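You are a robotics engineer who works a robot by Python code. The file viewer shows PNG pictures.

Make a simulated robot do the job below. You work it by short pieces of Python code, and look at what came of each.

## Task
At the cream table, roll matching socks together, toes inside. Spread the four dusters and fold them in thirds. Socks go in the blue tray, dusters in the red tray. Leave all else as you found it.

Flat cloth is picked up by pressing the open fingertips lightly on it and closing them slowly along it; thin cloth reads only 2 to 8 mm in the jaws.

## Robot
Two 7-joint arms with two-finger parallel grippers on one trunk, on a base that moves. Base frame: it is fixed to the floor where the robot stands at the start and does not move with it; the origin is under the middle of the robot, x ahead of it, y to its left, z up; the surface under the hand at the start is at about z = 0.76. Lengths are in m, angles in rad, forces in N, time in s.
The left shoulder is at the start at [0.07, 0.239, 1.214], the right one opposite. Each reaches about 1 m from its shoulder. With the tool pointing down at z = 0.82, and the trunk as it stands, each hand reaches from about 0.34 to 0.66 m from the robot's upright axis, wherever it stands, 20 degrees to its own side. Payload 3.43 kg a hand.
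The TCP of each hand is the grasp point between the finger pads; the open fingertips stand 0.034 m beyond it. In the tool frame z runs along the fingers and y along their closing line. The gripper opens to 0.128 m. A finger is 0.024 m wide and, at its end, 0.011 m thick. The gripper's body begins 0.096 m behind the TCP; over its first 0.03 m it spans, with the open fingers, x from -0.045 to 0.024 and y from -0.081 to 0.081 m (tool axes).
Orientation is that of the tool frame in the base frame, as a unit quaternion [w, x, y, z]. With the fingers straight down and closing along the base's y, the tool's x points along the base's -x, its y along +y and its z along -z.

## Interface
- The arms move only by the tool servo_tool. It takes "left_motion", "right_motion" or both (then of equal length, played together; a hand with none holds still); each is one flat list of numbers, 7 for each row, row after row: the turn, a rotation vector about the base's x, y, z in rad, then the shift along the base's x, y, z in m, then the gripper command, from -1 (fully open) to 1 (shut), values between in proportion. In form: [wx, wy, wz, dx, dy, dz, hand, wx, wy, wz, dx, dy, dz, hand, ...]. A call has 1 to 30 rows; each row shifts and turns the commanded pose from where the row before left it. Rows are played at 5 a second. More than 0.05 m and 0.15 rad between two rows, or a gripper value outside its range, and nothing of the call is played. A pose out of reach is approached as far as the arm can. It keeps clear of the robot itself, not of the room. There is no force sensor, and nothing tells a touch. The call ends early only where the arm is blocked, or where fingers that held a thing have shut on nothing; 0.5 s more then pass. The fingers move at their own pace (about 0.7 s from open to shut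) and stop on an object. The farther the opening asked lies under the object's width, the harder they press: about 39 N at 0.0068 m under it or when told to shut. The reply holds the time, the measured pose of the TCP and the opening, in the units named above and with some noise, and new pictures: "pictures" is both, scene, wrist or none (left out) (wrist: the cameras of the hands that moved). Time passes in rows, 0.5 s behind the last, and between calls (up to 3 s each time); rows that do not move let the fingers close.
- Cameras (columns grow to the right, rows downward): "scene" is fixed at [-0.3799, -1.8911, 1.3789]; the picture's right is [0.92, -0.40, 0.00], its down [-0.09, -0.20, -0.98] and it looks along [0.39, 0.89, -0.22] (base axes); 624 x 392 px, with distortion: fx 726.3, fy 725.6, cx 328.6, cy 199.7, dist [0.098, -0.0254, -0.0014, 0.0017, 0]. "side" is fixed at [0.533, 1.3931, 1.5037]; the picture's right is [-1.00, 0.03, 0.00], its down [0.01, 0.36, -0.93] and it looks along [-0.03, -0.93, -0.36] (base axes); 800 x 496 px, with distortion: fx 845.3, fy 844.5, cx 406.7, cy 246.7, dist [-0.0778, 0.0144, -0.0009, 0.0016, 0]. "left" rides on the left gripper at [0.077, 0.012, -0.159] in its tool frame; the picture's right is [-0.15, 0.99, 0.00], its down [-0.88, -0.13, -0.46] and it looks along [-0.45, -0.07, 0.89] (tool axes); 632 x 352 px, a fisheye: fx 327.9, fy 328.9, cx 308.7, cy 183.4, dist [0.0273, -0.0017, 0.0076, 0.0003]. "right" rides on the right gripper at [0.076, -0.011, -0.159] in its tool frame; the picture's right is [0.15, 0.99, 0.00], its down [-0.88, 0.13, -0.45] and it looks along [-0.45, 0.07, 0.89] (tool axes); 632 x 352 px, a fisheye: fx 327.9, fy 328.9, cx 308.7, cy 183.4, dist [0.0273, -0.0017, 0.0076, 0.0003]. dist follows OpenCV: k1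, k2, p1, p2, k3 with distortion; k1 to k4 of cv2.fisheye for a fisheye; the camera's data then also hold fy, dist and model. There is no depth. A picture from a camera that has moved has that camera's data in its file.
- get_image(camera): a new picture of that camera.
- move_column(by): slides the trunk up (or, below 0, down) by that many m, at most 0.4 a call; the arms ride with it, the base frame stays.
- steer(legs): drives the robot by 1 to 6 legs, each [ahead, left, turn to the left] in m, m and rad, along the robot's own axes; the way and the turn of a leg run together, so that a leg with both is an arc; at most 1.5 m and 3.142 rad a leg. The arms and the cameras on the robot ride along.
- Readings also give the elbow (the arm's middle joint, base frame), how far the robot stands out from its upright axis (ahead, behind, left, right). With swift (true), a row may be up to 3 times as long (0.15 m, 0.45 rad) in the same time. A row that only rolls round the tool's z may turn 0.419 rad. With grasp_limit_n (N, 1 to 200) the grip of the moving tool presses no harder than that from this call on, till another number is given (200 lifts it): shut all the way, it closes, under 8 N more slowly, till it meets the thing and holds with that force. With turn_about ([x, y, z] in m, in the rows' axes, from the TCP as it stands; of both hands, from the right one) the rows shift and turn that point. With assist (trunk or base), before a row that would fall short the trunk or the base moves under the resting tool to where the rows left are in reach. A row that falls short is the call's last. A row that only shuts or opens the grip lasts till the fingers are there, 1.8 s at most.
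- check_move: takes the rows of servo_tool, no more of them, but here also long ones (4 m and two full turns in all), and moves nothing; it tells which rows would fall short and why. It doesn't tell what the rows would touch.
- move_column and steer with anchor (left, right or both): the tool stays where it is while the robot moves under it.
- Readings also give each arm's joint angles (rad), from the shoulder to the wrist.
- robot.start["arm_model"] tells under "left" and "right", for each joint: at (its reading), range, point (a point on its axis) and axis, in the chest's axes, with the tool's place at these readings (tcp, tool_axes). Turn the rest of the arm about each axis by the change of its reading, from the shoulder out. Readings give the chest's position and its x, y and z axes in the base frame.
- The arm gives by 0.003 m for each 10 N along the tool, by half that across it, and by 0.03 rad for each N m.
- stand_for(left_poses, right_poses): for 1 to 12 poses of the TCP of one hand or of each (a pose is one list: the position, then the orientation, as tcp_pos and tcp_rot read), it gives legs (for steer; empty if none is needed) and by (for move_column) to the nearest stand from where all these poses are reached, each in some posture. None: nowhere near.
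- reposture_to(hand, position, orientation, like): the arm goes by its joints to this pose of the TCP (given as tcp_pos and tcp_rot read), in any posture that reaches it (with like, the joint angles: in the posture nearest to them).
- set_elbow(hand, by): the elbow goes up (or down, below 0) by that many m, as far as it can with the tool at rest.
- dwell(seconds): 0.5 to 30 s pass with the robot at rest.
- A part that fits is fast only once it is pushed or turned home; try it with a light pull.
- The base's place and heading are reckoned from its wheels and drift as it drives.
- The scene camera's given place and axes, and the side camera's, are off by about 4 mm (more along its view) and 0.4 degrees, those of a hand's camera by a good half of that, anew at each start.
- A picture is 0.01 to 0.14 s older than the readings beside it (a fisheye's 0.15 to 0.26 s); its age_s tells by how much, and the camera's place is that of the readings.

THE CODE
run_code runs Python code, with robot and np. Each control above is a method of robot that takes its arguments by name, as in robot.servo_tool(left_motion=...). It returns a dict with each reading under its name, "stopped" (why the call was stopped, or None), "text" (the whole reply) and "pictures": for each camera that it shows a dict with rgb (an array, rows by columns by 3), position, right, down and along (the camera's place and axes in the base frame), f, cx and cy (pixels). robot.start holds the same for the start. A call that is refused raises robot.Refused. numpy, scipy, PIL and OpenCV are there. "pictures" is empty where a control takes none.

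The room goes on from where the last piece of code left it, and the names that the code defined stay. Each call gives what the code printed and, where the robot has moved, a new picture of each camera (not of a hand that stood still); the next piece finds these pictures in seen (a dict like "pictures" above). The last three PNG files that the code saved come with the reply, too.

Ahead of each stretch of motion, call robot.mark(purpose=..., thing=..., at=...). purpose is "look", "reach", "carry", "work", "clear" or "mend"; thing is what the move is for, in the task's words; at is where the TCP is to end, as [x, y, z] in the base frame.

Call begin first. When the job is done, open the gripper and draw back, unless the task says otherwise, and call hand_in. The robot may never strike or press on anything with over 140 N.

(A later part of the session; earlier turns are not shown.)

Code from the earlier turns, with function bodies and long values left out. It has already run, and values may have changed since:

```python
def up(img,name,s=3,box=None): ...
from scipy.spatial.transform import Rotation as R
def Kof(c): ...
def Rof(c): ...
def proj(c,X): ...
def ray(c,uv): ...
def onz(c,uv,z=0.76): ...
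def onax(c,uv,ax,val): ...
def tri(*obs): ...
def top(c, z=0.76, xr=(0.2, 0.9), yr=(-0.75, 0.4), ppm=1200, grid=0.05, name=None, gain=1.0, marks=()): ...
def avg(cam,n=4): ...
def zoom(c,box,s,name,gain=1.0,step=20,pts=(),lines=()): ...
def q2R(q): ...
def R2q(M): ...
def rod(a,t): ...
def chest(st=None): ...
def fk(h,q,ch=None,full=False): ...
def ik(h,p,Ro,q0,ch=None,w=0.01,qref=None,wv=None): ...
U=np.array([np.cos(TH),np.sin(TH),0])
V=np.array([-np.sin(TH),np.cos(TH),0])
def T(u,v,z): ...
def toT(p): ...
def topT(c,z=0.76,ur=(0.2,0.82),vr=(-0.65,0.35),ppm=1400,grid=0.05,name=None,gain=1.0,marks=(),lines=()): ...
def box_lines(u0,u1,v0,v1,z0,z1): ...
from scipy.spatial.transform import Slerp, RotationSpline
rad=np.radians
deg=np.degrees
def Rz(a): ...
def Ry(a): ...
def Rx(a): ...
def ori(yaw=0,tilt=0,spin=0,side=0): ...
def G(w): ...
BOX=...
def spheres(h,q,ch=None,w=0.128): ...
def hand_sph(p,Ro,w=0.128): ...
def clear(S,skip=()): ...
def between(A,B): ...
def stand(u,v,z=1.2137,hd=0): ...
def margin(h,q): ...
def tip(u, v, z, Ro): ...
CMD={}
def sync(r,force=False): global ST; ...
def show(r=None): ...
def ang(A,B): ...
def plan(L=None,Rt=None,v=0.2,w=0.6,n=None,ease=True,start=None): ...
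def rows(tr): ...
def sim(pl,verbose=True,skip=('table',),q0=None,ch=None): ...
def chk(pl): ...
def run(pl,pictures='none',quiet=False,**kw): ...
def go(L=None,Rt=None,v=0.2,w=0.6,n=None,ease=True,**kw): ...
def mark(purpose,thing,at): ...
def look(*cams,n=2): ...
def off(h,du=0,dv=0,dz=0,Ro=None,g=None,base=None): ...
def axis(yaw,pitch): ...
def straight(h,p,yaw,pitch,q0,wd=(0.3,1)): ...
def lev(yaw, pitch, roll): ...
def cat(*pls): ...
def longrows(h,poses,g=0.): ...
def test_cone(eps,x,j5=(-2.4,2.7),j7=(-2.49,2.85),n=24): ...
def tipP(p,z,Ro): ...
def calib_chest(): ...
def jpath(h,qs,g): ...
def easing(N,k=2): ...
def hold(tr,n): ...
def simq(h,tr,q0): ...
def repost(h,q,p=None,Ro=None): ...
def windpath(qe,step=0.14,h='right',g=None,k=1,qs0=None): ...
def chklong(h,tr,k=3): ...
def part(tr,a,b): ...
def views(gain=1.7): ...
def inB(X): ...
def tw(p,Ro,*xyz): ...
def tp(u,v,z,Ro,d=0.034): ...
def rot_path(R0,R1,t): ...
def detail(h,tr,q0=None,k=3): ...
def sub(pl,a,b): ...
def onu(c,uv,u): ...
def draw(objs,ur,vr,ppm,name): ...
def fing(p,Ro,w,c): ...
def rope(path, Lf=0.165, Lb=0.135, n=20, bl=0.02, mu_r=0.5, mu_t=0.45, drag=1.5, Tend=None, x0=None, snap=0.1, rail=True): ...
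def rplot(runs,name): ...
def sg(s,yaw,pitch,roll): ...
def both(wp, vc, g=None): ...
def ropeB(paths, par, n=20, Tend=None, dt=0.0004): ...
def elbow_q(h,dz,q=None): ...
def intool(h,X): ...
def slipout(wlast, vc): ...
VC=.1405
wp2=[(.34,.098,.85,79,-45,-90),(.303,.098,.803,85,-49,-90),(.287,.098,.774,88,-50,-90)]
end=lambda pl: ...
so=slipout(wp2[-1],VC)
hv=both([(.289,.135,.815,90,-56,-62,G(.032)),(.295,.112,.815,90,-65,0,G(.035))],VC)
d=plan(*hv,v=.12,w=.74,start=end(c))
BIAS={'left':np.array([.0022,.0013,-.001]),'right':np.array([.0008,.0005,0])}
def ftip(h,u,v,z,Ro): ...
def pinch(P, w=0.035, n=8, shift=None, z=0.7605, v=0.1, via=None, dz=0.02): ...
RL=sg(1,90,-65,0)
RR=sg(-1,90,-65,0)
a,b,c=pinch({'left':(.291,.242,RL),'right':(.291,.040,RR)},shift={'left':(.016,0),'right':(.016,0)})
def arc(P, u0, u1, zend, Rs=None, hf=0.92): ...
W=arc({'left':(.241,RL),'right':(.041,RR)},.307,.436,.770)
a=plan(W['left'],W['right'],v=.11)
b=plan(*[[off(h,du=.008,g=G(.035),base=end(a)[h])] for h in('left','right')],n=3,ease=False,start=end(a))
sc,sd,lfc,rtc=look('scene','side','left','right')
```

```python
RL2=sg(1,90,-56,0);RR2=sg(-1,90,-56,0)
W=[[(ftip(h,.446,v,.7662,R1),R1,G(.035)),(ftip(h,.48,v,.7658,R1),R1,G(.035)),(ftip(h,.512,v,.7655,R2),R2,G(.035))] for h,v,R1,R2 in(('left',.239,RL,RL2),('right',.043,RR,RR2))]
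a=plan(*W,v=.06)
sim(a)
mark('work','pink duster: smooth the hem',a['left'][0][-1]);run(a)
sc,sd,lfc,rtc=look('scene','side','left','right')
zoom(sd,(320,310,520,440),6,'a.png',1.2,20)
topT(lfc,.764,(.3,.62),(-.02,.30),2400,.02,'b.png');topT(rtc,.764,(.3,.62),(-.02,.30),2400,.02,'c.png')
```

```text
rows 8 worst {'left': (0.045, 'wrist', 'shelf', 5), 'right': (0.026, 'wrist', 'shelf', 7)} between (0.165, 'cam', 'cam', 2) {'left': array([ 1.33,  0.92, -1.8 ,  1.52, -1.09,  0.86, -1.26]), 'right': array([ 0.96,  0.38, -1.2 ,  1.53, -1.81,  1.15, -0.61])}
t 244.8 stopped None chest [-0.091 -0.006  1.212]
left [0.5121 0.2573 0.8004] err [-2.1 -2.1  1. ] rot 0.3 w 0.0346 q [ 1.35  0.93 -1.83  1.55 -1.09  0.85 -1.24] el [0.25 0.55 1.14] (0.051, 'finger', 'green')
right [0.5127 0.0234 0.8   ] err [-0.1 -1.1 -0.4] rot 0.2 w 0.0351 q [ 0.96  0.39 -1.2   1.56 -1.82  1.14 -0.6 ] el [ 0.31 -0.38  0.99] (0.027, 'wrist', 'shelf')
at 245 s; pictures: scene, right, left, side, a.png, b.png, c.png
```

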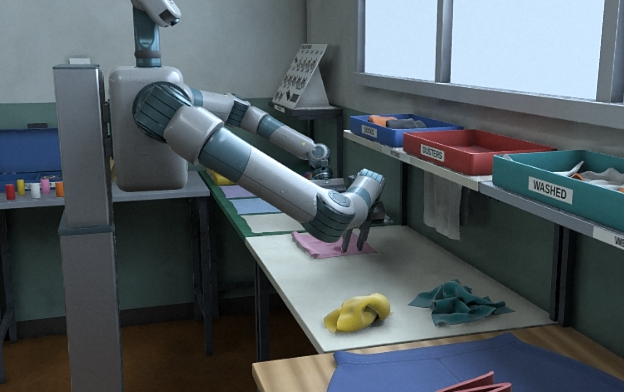

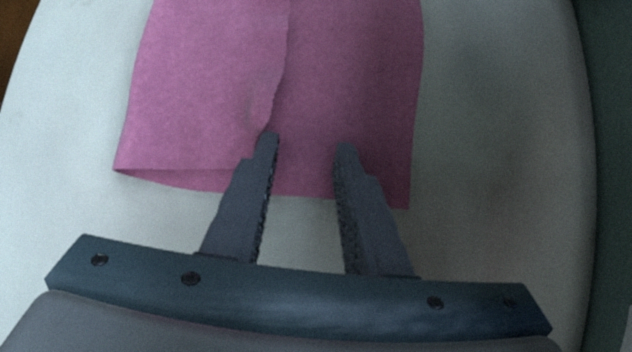

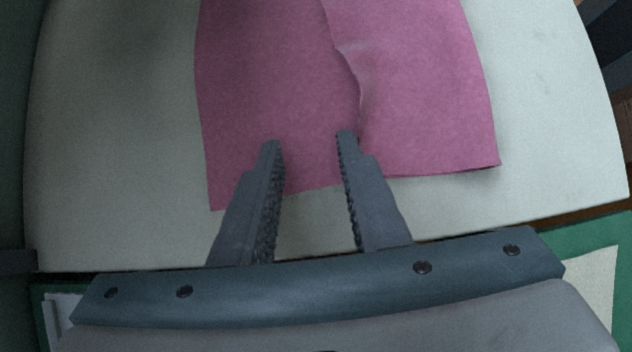

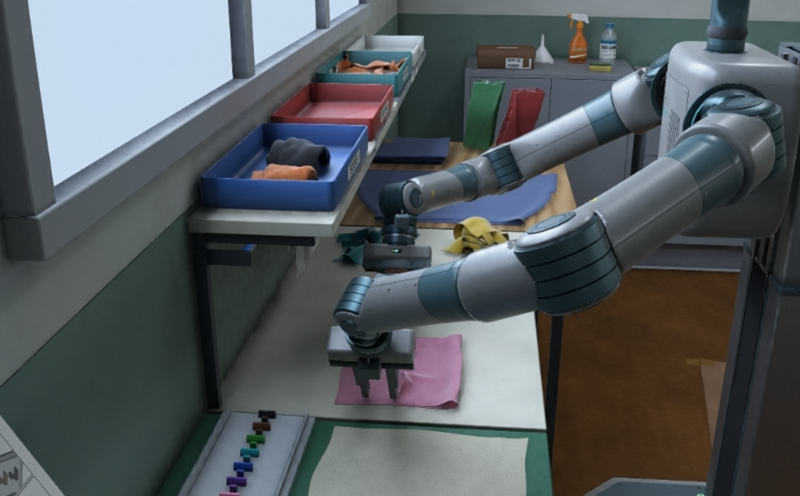

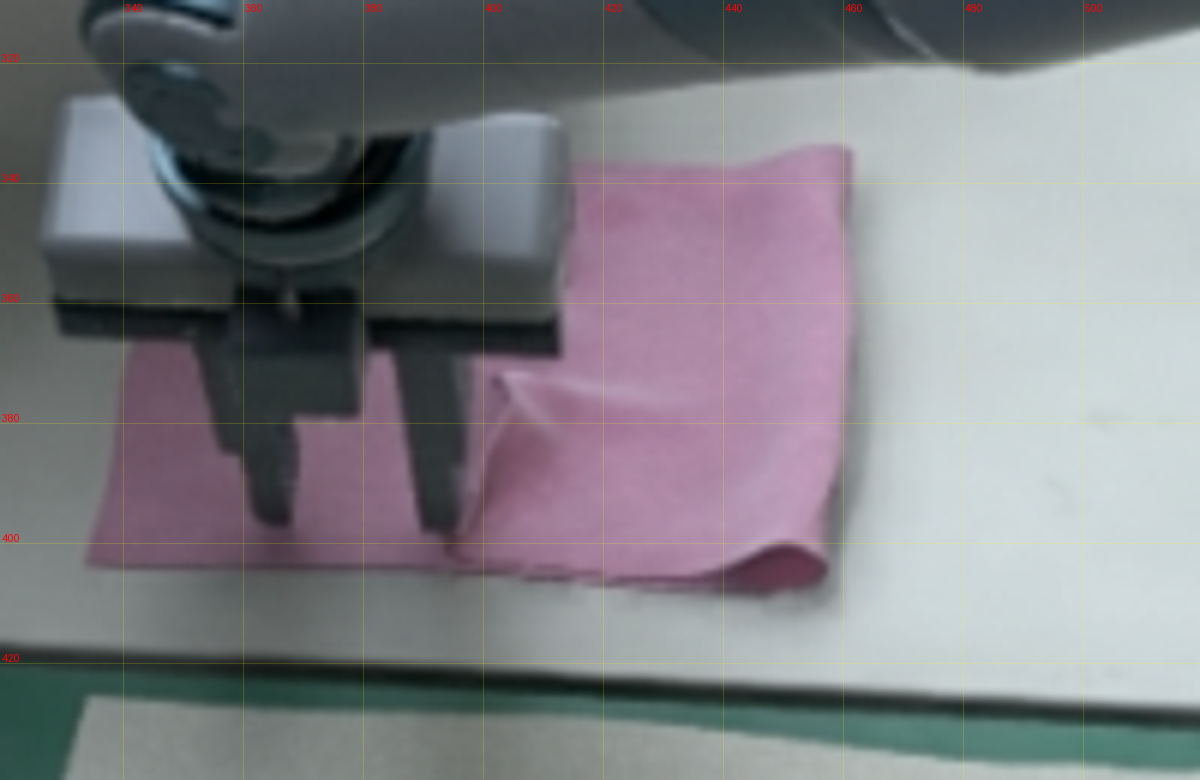

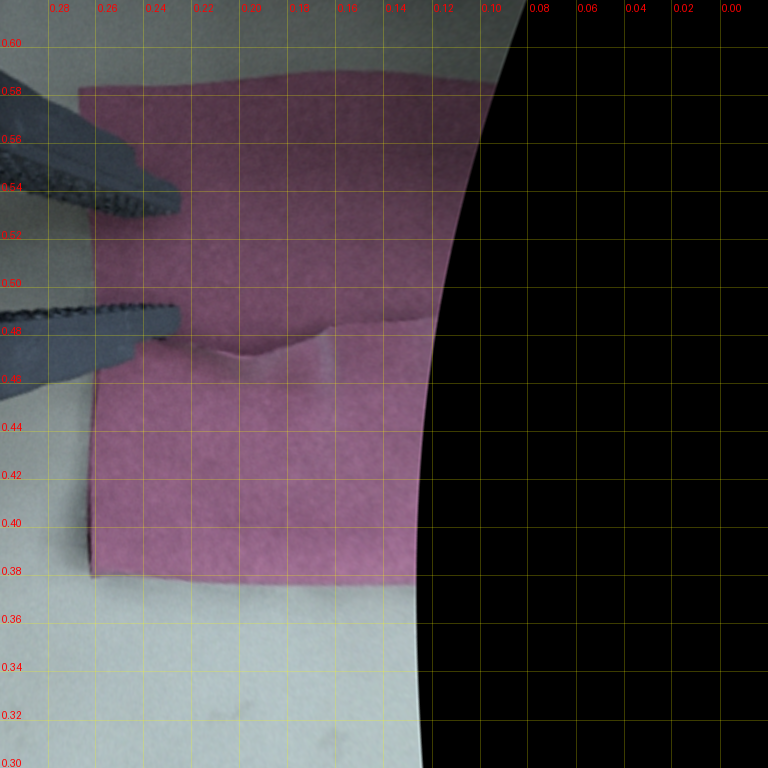

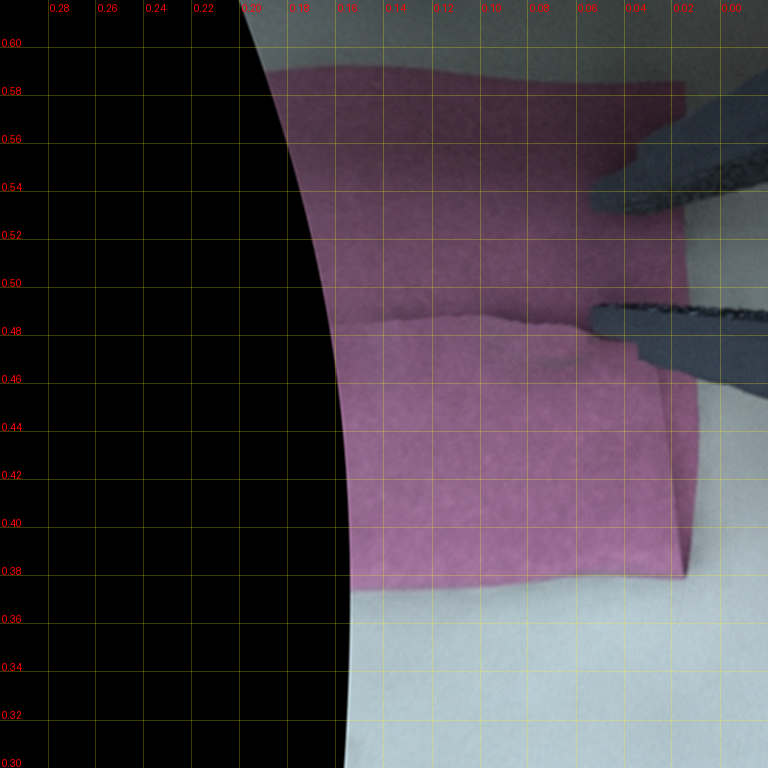

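```python
RL3=sg(1,86,-44,0);RR3=sg(-1,86,-44,0)
a,b,c=pinch({'left':(.564,.245,RL3),'right':(.565,.036,RR3)},w=.031,n=7,shift={'left':(-.014,-.001),'right':(-.014,.001)},dz=.012,z=.761,
  via={'left':[(ftip('left',.53,.242,.774,sg(1,88,-49,0)),sg(1,88,-49,0),None)],'right':[(ftip('right',.53,.04,.774,sg(-1,88,-49,0)),sg(-1,88,-49,0),None)]})
sim(cat(a,b,c))
mark('reach','pink duster: far corners',b['left'][0][-1]);run(cat(a,b,c))
sd,lfc,rtc=look('side','left','right')
zoom(sd,(310,310,500,440),6,'a.png',1.2,20)
zoom(lfc,(200,40,420,220),4,'b.png',1.3,20);zoom(rtc,(200,40,420,220),4,'c.png',1.3,20)
```

```text
rows 15 worst {'left': (0.017, 'finger', 'clips', 7), 'right': (0.025, 'wrist', 'shelf', 1)} between (0.219, 'finger', 'finger', 1) {'left': array([ 1.18,  0.89, -1.65,  1.3 , -0.81,  0.91, -1.54]), 'right': array([ 0.87,  0.4 , -1.09,  1.41, -1.67,  1.01, -0.82])}
t 248.0 stopped None chest [-0.092 -0.006  1.214]
left [0.5486 0.2673 0.794 ] err [-1.9 -2.4  1.7] rot 0.6 w 0.0078 q [ 1.19  0.91 -1.66  1.33 -0.8   0.89 -1.54] el [0.25 0.55 1.1 ] (0.037, 'finger', 'green')
right [0.551  0.0125 0.7945] err [ 0.9 -0.6  1.2] rot 0.4 w 0.0021 q [ 0.87  0.4  -1.09  1.42 -1.66  1.   -0.82] el [ 0.29 -0.39  0.97] (0.048, 'elbow', 'yellow')
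at 248 s; pictures: scene, right, left, side, a.png, b.png, c.png
```

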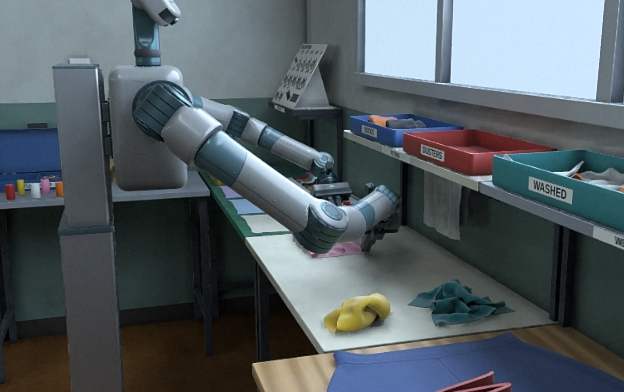

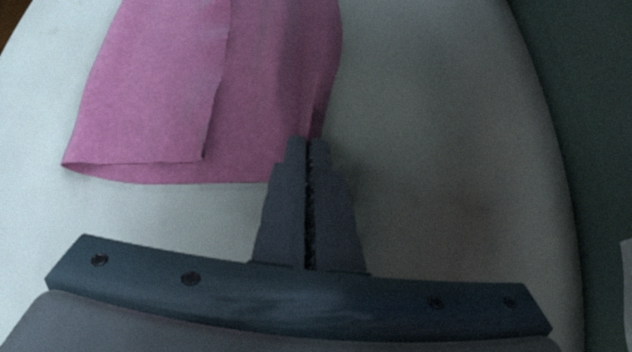

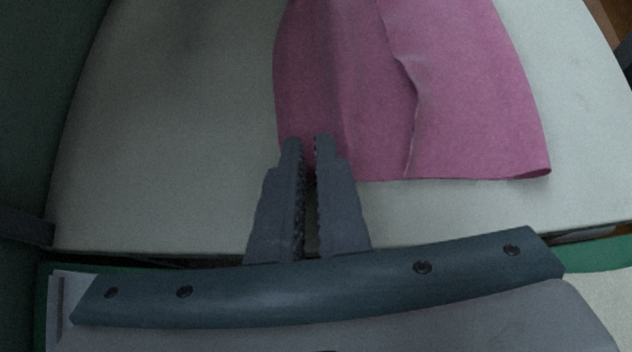

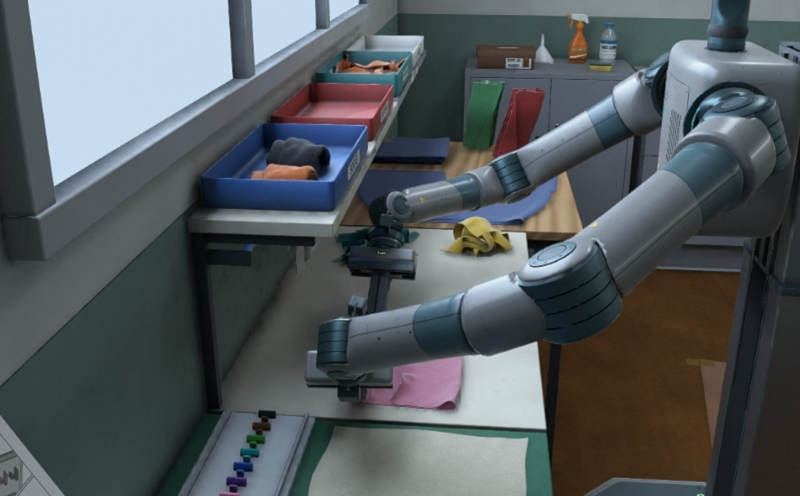

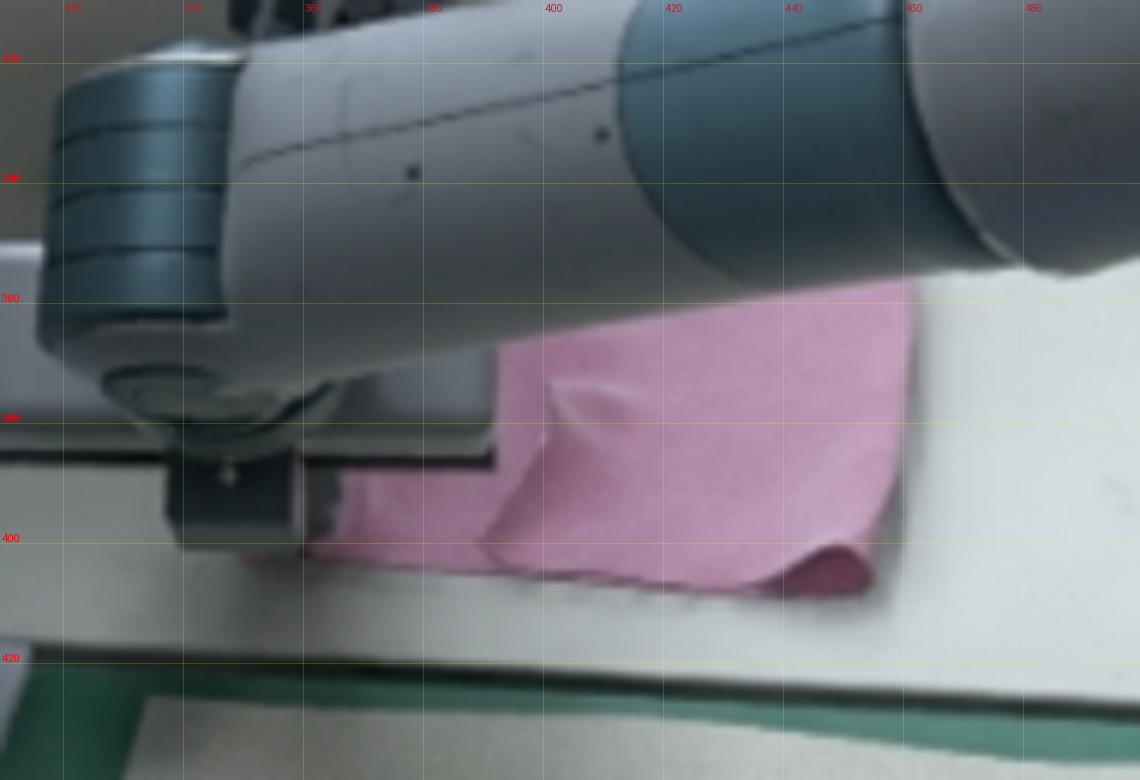

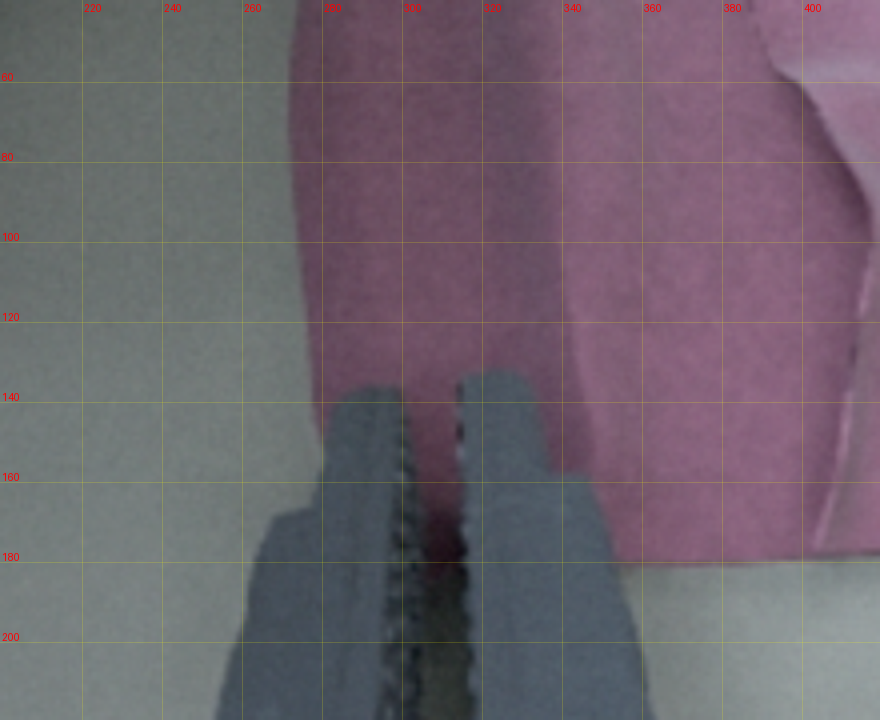

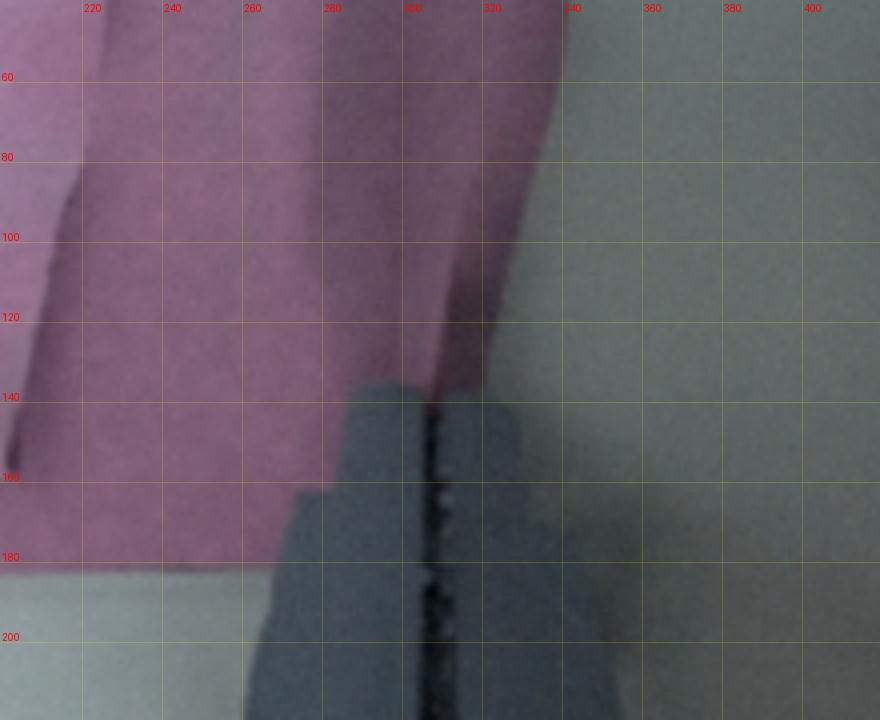

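```python
def arc2(V_,u0,u1,zend,o0,o1,hf=.92,k0=.35):
    r=abs(u1-u0)/2;W={}
    for h,s in(('left',1),('right',-1)):
        W[h]=[]
        for t in np.linspace(0,np.pi,7)[1:]:
            f=np.clip((t/np.pi-k0)/(1-k0),0,1);Ro=sg(s,*(np.array(o0)*(1-f)+np.array(o1)*f));v=V_[h][0]+(V_[h][1]-V_[h][0])*t/np.pi
            W[h].append((ftip(h,u0+(u1-u0)*(1-np.cos(t))/2+(u1-u0)*.04*np.sin(2*t),v,.7605+hf*r*np.sin(t)+(zend-.7605)*t/np.pi,Ro),Ro,1.))
    return W
W=arc2({'left':(.244,.242),'right':(.037,.036)},.55,.432,.774,(86,-44,0),(90,-54,0))
a=plan(W['left'],W['right'],v=.1)
b=plan(*[[off(h,du=-.008,g=G(.031),base=end(a)[h])] for h in('left','right')],n=3,ease=False,start=end(a))
sim(cat(a,b))
mark('work','pink duster: fold the far third over',a['left'][0][-1]);run(a);run(b)
sc,sd,lfc,rtc=look('scene','side','left','right')
zoom(sd,(320,310,520,440),6,'a.png',1.2,20)
topT(lfc,.767,(.3,.62),(-.02,.30),2400,.02,'b.png');topT(rtc,.767,(.3,.62),(-.02,.30),2400,.02,'c.png')
```

```text
rows 13 worst {'left': (0.04, 'finger', 'green', 1), 'right': (0.022, 'wrist', 'shelf', 3)} between (0.225, 'finger', 'finger', 10) {'left': array([ 1.33,  1.09, -1.85,  1.82, -1.18,  0.75, -1.16]), 'right': array([ 0.87,  0.49, -1.21,  1.85, -1.92,  1.13, -0.41])}
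t 251.0 stopped None chest [-0.092 -0.006  1.214]
left [0.4318 0.2605 0.8095] err [-2.4 -2.8  1.9] rot 0.2 w 0.0078 q [ 1.34  1.09 -1.85  1.82 -1.18  0.75 -1.16] el [0.2  0.59 1.15] (0.055, 'finger', 'green')
right [0.4321 0.0156 0.8085] err [-0.7 -0.9 -0.1] rot 0.4 w 0.0021 q [ 0.88  0.5  -1.21  1.85 -1.92  1.12 -0.42] el [ 0.28 -0.43  0.97] (0.053, 'elbow', 'yellow')
t 252.6 stopped None chest [-0.092 -0.006  1.213]
left [0.424 0.261 0.809] err [-2.2 -2.3  1.4] rot 0.1 w 0.0307 q [ 1.34  1.1  -1.86  1.84 -1.2   0.75 -1.13] el [0.19 0.6  1.15] (0.054, 'finger', 'green')
right [0.4249 0.0152 0.8084] err [ 0.1 -1.3 -0.2] rot 0.2 w 0.0312 q [ 0.87  0.5  -1.22  1.87 -1.92  1.12 -0.4 ] el [ 0.28 -0.43  0.97] (0.051, 'elbow', 'yellow')
at 253 s; pictures: scene, right, left, side, a.png, b.png, c.png
```

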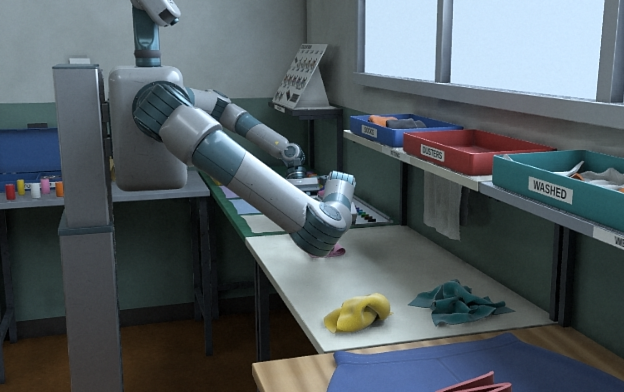

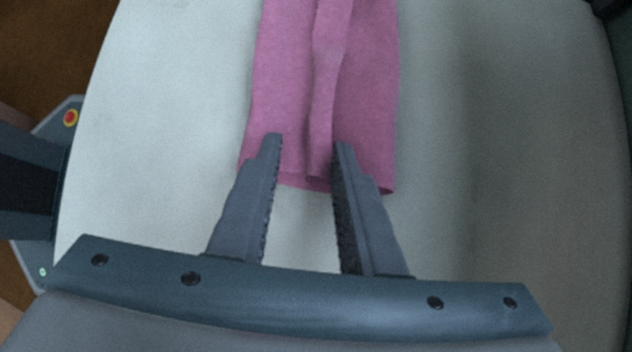

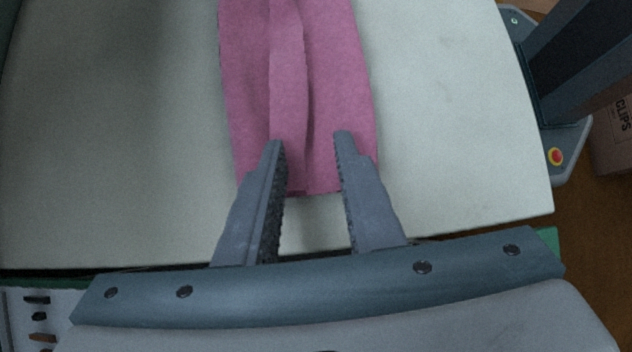

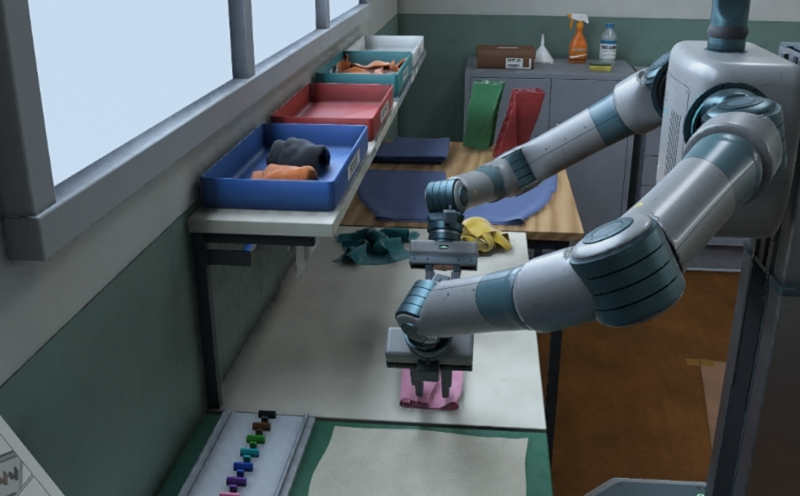

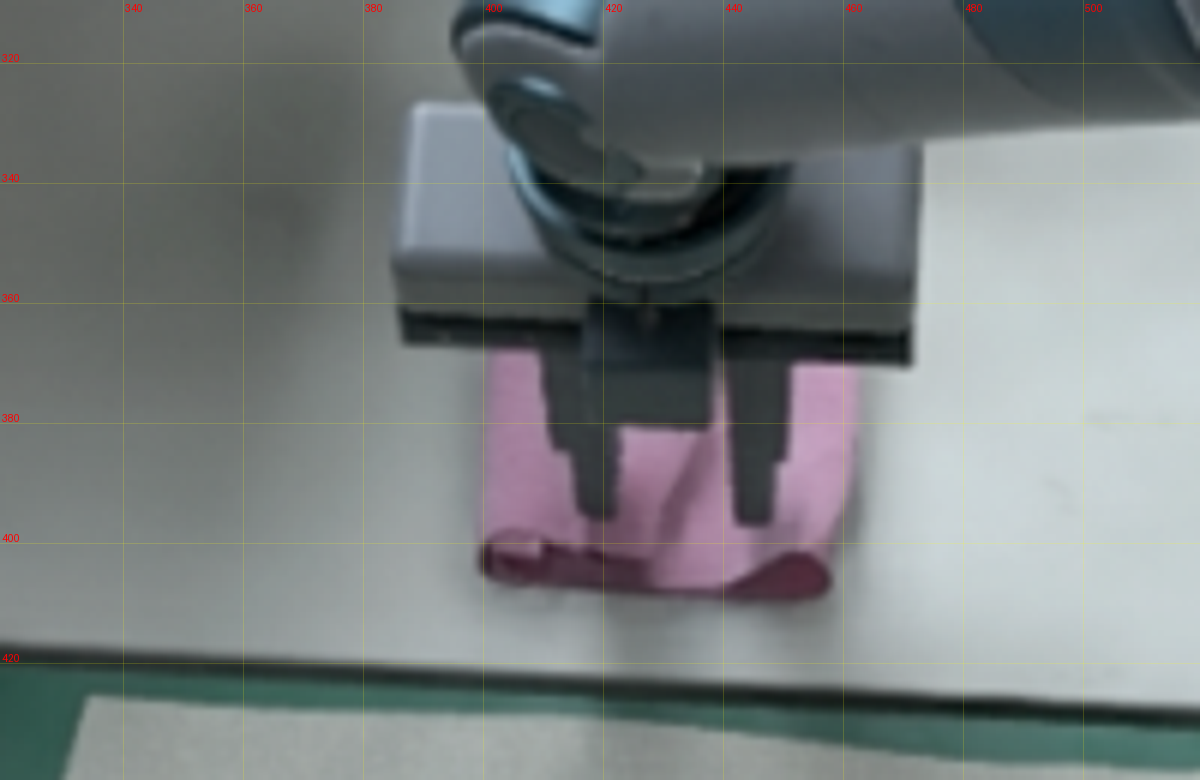

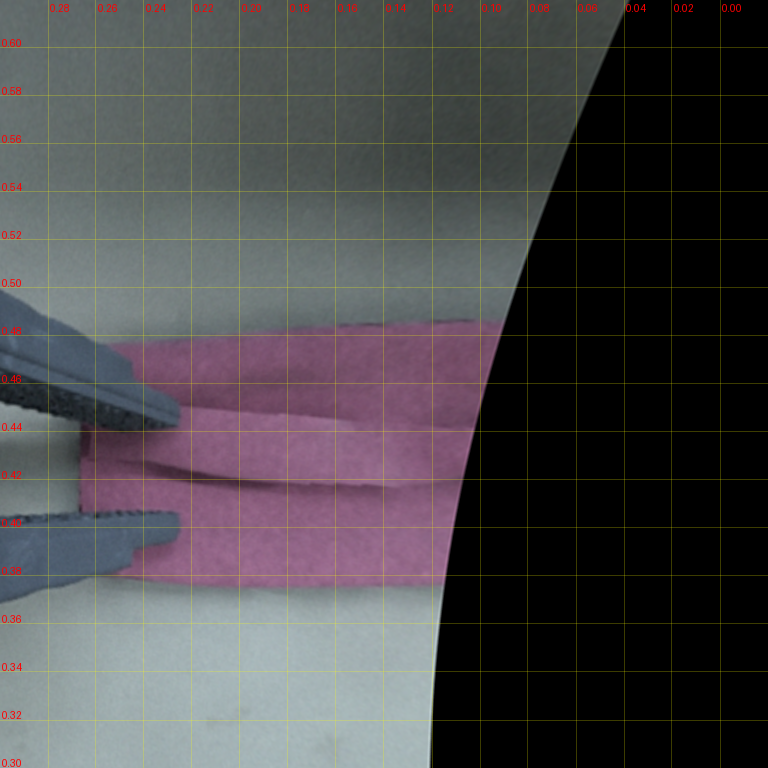

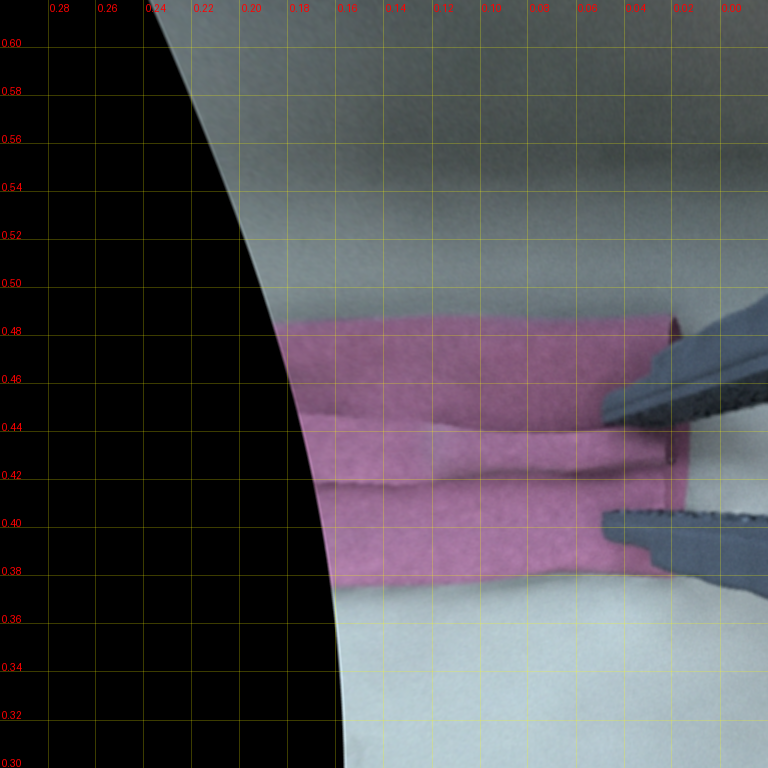

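```python
def tiltv(Ro,a): return R.from_rotvec(V*rad(a)).as_matrix()@Ro   # a>0: the tool's top leans away from the robot
def trail(h,u,v,z,Ro,w,sgn):
    # TCP such that the finger on the sgn side (along u) has its inner face at u and its lowest corner at z
    y=Ro[:,1]*np.sign(Ro[:,1]@U)*sgn
    C=np.array([Ro[:,2]*.034+y*(w/2+t)+Ro[:,0]*x for t in(0,.011) for x in(-.012,.012)])
    p=T(u,v,0)-(Ro[:,2]*.034+y*w/2);p[2]=z-C[:,2].min()
    return p+T(*BIAS[h])
W=[]
for h,s,v in(('left',1,.240),('right',-1,.040)):
    Ro=tiltv(sg(s,90,-58,0),12);print(toT(Ro.T).round(2))
    W.append([(trail(h,.457,v,.7745,Ro,.06,1),Ro,G(.06)),(trail(h,.452,v,.7685,Ro,.06,1),Ro,G(.06)),(trail(h,.425,v,.7675,Ro,.06,1),Ro,G(.06)),(trail(h,.39,v,.772,Ro,.06,1),Ro,G(.06))])
a=plan(*W,v=.05,w=.5)
sim(a)
mark('work','pink duster: smooth the hem',a['left'][0][-1]);run(a)
sc,sd,lfc,rtc=look('scene','side','left','right')
zoom(sd,(340,310,540,440),6,'a.png',1.2,20)
topT(lfc,.767,(.3,.56),(-.02,.30),2400,.02,'b.png');topT(rtc,.767,(.3,.56),(-.02,.30),2400,.02,'c.png')
```

```text
[[ 0.11 -0.85  0.52]
 [-0.98 -0.    0.21]
 [-0.18 -0.53 -0.83]]
[[ 0.11  0.85  0.52]
 [ 0.98  0.   -0.21]
 [-0.18  0.53 -0.83]]
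rows 11 worst {'left': (0.049, 'finger', 'green', 4), 'right': (0.042, 'wrist', 'shelf', 3)} between (0.214, 'finger', 'finger', 3) {'left': array([ 1.39,  1.1 , -1.91,  1.9 , -1.19,  0.89, -0.98]), 'right': array([ 0.89,  0.47, -1.24,  1.9 , -1.8 ,  1.26, -0.27])}
t 255.2 stopped None chest [-0.092 -0.006  1.214]
left [0.3671 0.2575 0.8154] err [-1.8 -1.8  1.5] rot 0.2 w 0.0598 q [ 1.39  1.1  -1.92  1.92 -1.2   0.89 -0.96] el [0.19 0.6  1.16] (0.056, 'finger', 'green')
right [0.3674 0.022  0.8148] err [-0.1 -0.5 -0.1] rot 0.2 w 0.0603 q [ 0.89  0.47 -1.24  1.92 -1.81  1.25 -0.25] el [ 0.28 -0.42  0.97] (0.054, 'elbow', 'yellow')
at 255 s; pictures: scene, right, left, side, a.png, b.png, c.png
```

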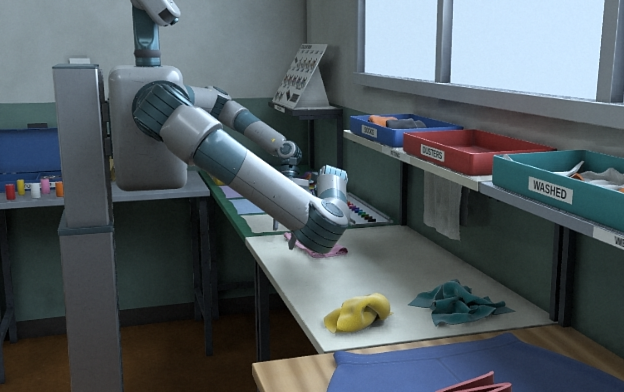

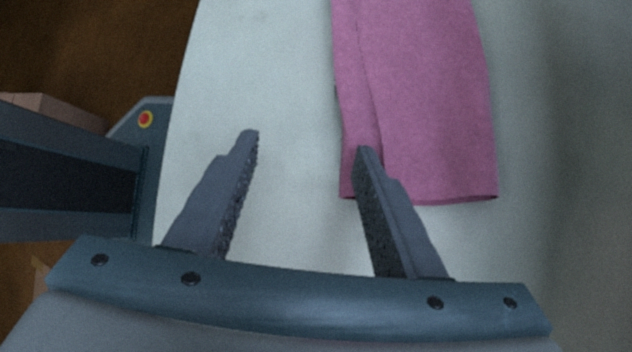

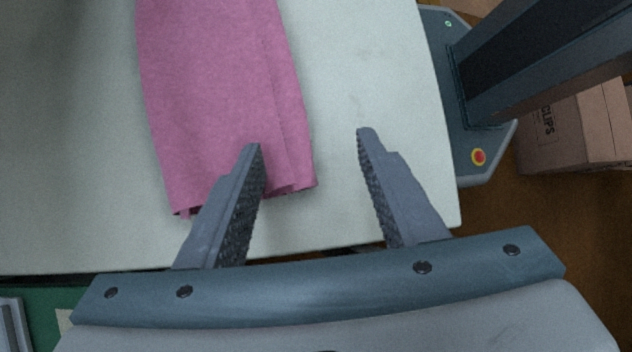

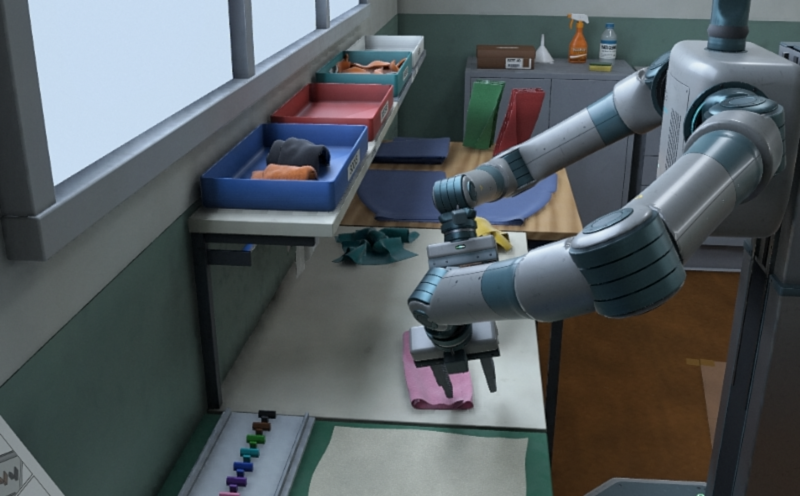

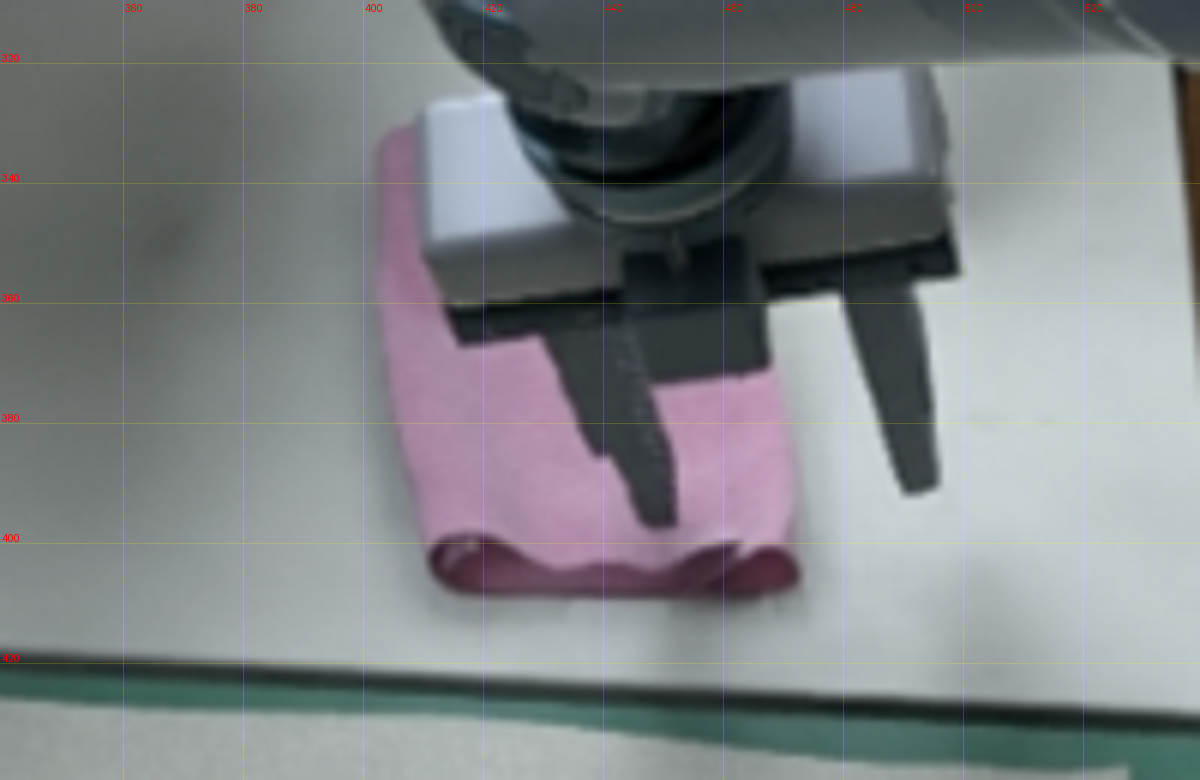

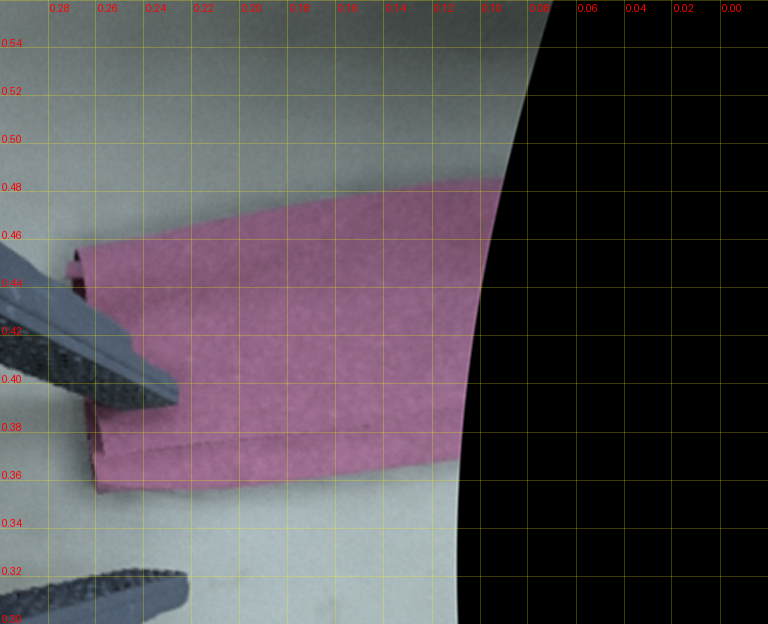

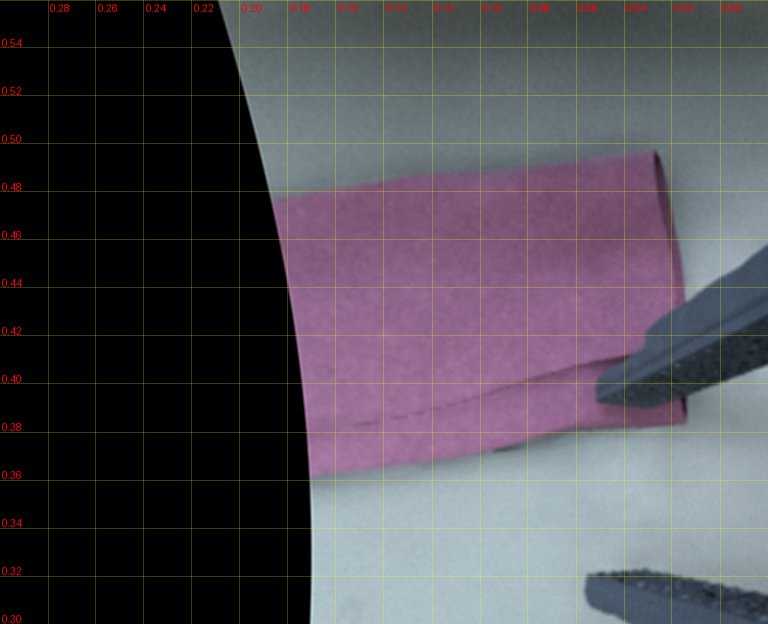

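```python
def vtip(h,P,z,Ro,w):
    # TCP with the middle of the fingertips over P (u,v) and the lowest corner of either finger at z
    C=np.array([Ro[:,2]*.034+Ro[:,1]*y+Ro[:,0]*x for y in(-w/2-.011,w/2+.011) for x in(-.012,.012)])
    p=T(P[0],P[1],0)-Ro[:,2]*.034;p[2]=z-C[:,2].min()
    return p+T(*BIAS[h])
TLT=20
def endpose(h,Pc,ax,half,z,w,lean):
    s=1 if h=='left' else -1;yaw=deg(np.arctan2(-ax[0],ax[1]));Ro=ori(yaw,TLT,0,-s*lean)
    return (vtip(h,np.array(Pc)+s*half*np.array(ax),z,Ro,w),Ro,G(w))
def pickplan(EL,ER,z=.762,w=.04,ins=.012,via=None,start=None):
    EL,ER=np.array(EL),np.array(ER);Pc=(EL+ER)/2+[.005,0];Ls=np.linalg.norm(EL-ER);ax=(EL-ER)/Ls;hi=Ls/2-ins-w   # inner fingers' faces
    H=('left','right')
    a=plan(*[(via[h] if via else [])+[endpose(h,Pc,ax,hi+w/2,z+.03,w,0)] for h in H],v=.12,w=.72,start=start)
    b=plan(*[[endpose(h,Pc,ax,hi+w/2,z,w,0)] for h in H],n=3,start=end(a))
    W=[[endpose(h,Pc,ax,hi+max(x,.008)/2,z,x,ln) for x,ln in((.032,.5),(.024,3),(.016,7),(.008,10.5),(0,12))] for h in H]
    c={}
    for h,x in zip(H,W):
        x=[tuple(end(b)[h])]+x;t=np.linspace(0,5,11)
        c[h]=(np.array([np.interp(t,range(6),[y[0][k] for y in x]) for k in range(3)]).T,Slerp(range(6),R.from_matrix([y[1] for y in x]))(t).as_matrix(),np.interp(t,range(6),[y[2] for y in x]))
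        c[h]=hold(c[h],12)
    return a,b,c,dict(Pc=Pc,ax=ax,hi=hi)
via={h:[off(h,du=.01,dz=.02,Ro=rot_path(CMD[h][1],ori(7.7,TLT),.2))] for h in('left','right')}
a,b,c,PK=pickplan((.4075,.266),(.442,.016),via=via)
print(PK)
ax0=(0,1);hf=PK['hi']+.004
lift=plan(*[[endpose(h,PK['Pc'],PK['ax'],hf,.80,0,12),endpose(h,(.44,.06),(-.05,.9987),hf,1.0,0,12),endpose(h,(.46,-.06),ax0,hf,1.19,0,12)] for h in('left','right')],v=.22,start=end(c))
pl=cat(a,b,c,lift);q=sim(pl);print([len(x['left'][0])-1 for x in(a,b,c,lift)])
for h in pl: detail(h,pl[h],k=6)
chk(cat(a,b,c))
```

```text
{'Pc': array([0.42975, 0.141  ]), 'ax': array([-0.13670444,  0.99061188]), 'hi': np.float64(0.07418463654502477)}
rows 41 worst {'left': (0.047, 'finger', 'green', 18), 'right': (0.061, 'elbow', 'yellow', 1)} between (0.016, 'body', 'body', 20) {'left': array([ 2.18,  0.5 , -1.68,  1.97, -1.33,  1.29, -1.69]), 'right': array([ 1.86,  0.7 , -1.26,  2.04, -1.44,  1.62, -1.8 ])}
[15, 3, 11, 12]
0 [ 1.39  1.1  -1.92  1.92 -1.2   0.89 -0.96] el [0.19 0.6  1.16] (0.128, 'fore', 'shelf') (0.101, 'body', 'green')
6 [ 1.53  0.99 -1.96  2.03 -1.57  1.05 -1.12] el [0.24 0.57 1.19] (0.1, 'fore', 'shelf') (0.092, 'wrist', 'shelf')
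12 [ 1.57  0.87 -2.06  2.21 -2.09  1.17 -1.26] el [0.28 0.54 1.2 ] (0.153, 'fore', 'shelf') (0.145, 'wrist', 'shelf')
18 [ 1.5   0.81 -2.13  2.23 -2.39  1.2  -1.31] el [0.29 0.52 1.17] (0.185, 'fore', 'shelf') (0.119, 'body', 'green')
24 [ 1.49  0.87 -2.12  2.24 -2.43  1.07 -1.35] el [0.27 0.54 1.17] (0.19, 'fore', 'shelf') (0.112, 'body', 'green')
30 [ 1.52  0.94 -2.11  2.27 -2.4   0.98 -1.4 ] el [0.25 0.56 1.18] (0.188, 'fore', 'shelf') (0.127, 'body', 'green')
36 [ 1.99  0.76 -1.88  2.3  -1.71  1.15 -1.55] el [0.28 0.5  1.34] (0.207, 'fore', 'bF') (0.139, 'body', 'bF')
41 [ 2.18  0.5  -1.68  1.97 -1.33  1.29 -1.69] el [0.3  0.41 1.44] (0.306, 'fore', 'bF') (0.209, 'body', 'bF')
0 [ 0.89  0.47 -1.24  1.92 -1.81  1.25 -0.25] el [ 0.28 -0.42  0.97] (0.054, 'elbow', 'yellow') (0.106, 'body', 'table')
6 [ 1.11  0.34 -1.41  1.87 -1.86  1.45 -0.77] el [ 0.34 -0.36  1.04] (0.098, 'fore', 'shelf') (0.09, 'wrist', 'shelf')
12 [ 1.27  0.22 -1.65  1.89 -2.1   1.5  -1.28] el [ 0.38 -0.31  1.09] (0.112, 'elbow', 'shelf') (0.131, 'wrist', 'shelf')
18 [ 1.28  0.18 -1.79  1.87 -2.28  1.43 -1.48] el [ 0.38 -0.3   1.09] (0.11, 'elbow', 'shelf') (0.123, 'body', 'table')
24 [ 1.26  0.23 -1.76  1.9  -2.31  1.32 -1.52] el [ 0.37 -0.32  1.08] (0.116, 'elbow', 'shelf') (0.117, 'body', 'table')
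30 [ 1.27  0.28 -1.72  1.95 -2.28  1.26 -1.54] el [ 0.37 -0.34  1.09] (0.117, 'elbow', 'shelf') (0.132, 'body', 'table')
36 [ 1.64  0.5  -1.45  2.17 -1.79  1.47 -1.55] el [ 0.36 -0.43  1.25] (0.159, 'elbow', 'rF') (0.128, 'body', 'bF')
41 [ 1.86  0.7  -1.26  2.04 -1.44  1.62 -1.8 ] el [ 0.3  -0.5   1.32] (0.251, 'elbow', 'rF') (0.211, 'body', 'rF')
every row is in reach
at 255 s; pictures: scene, side
```

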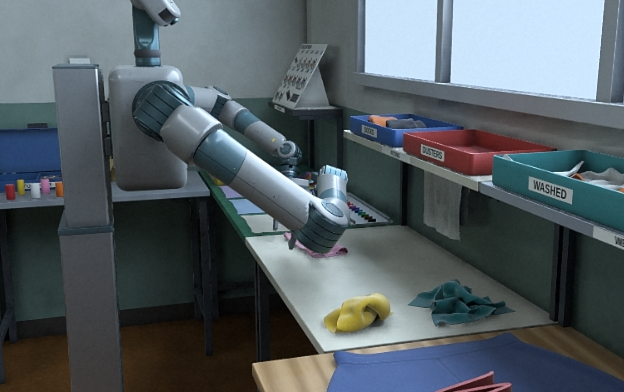

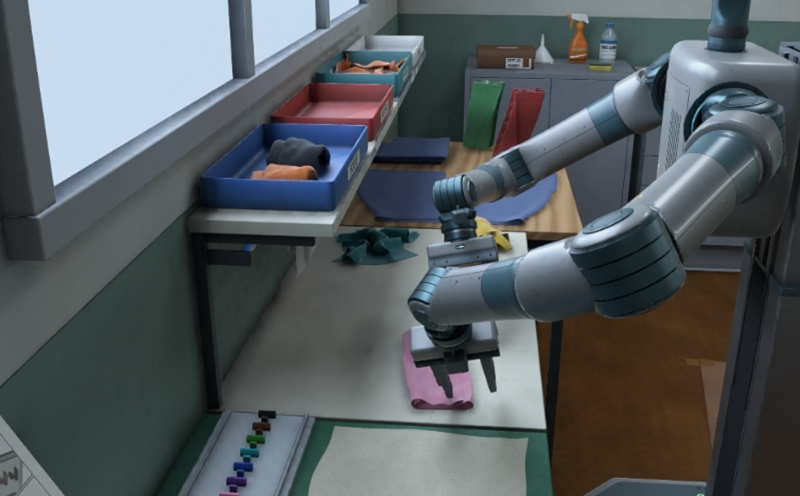

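```python
mark('reach','folded pink duster: both ends',b['left'][0][-1]);run(cat(a,b,c))
sc,sd,lfc,rtc=look('scene','side','left','right')
zoom(sd,(360,290,520,440),6,'a.png',1.2,20)
zoom(lfc,(170,20,500,260),3.5,'b.png',1.3,20);zoom(rtc,(120,20,450,260),3.5,'c.png',1.3,20)
```

```text
t 261.4 stopped None chest [-0.092 -0.006  1.215]
left [0.4063 0.2226 0.8009] err [-2.7 -2.6  2.4] rot 0.1 w 0.0021 q [ 1.49  0.92 -2.13  2.26 -2.47  0.97 -1.36] el [0.26 0.55 1.17] (0.073, 'finger', 'green')
right [0.4302 0.0553 0.8005] err [-0.8 -0.2  1. ] rot 0.3 w 0.0026 q [ 1.24  0.28 -1.74  1.93 -2.33  1.24 -1.54] el [ 0.37 -0.34  1.07] (0.122, 'elbow', 'shelf')
at 261 s; pictures: scene, right, left, side, a.png, b.png, c.png
```

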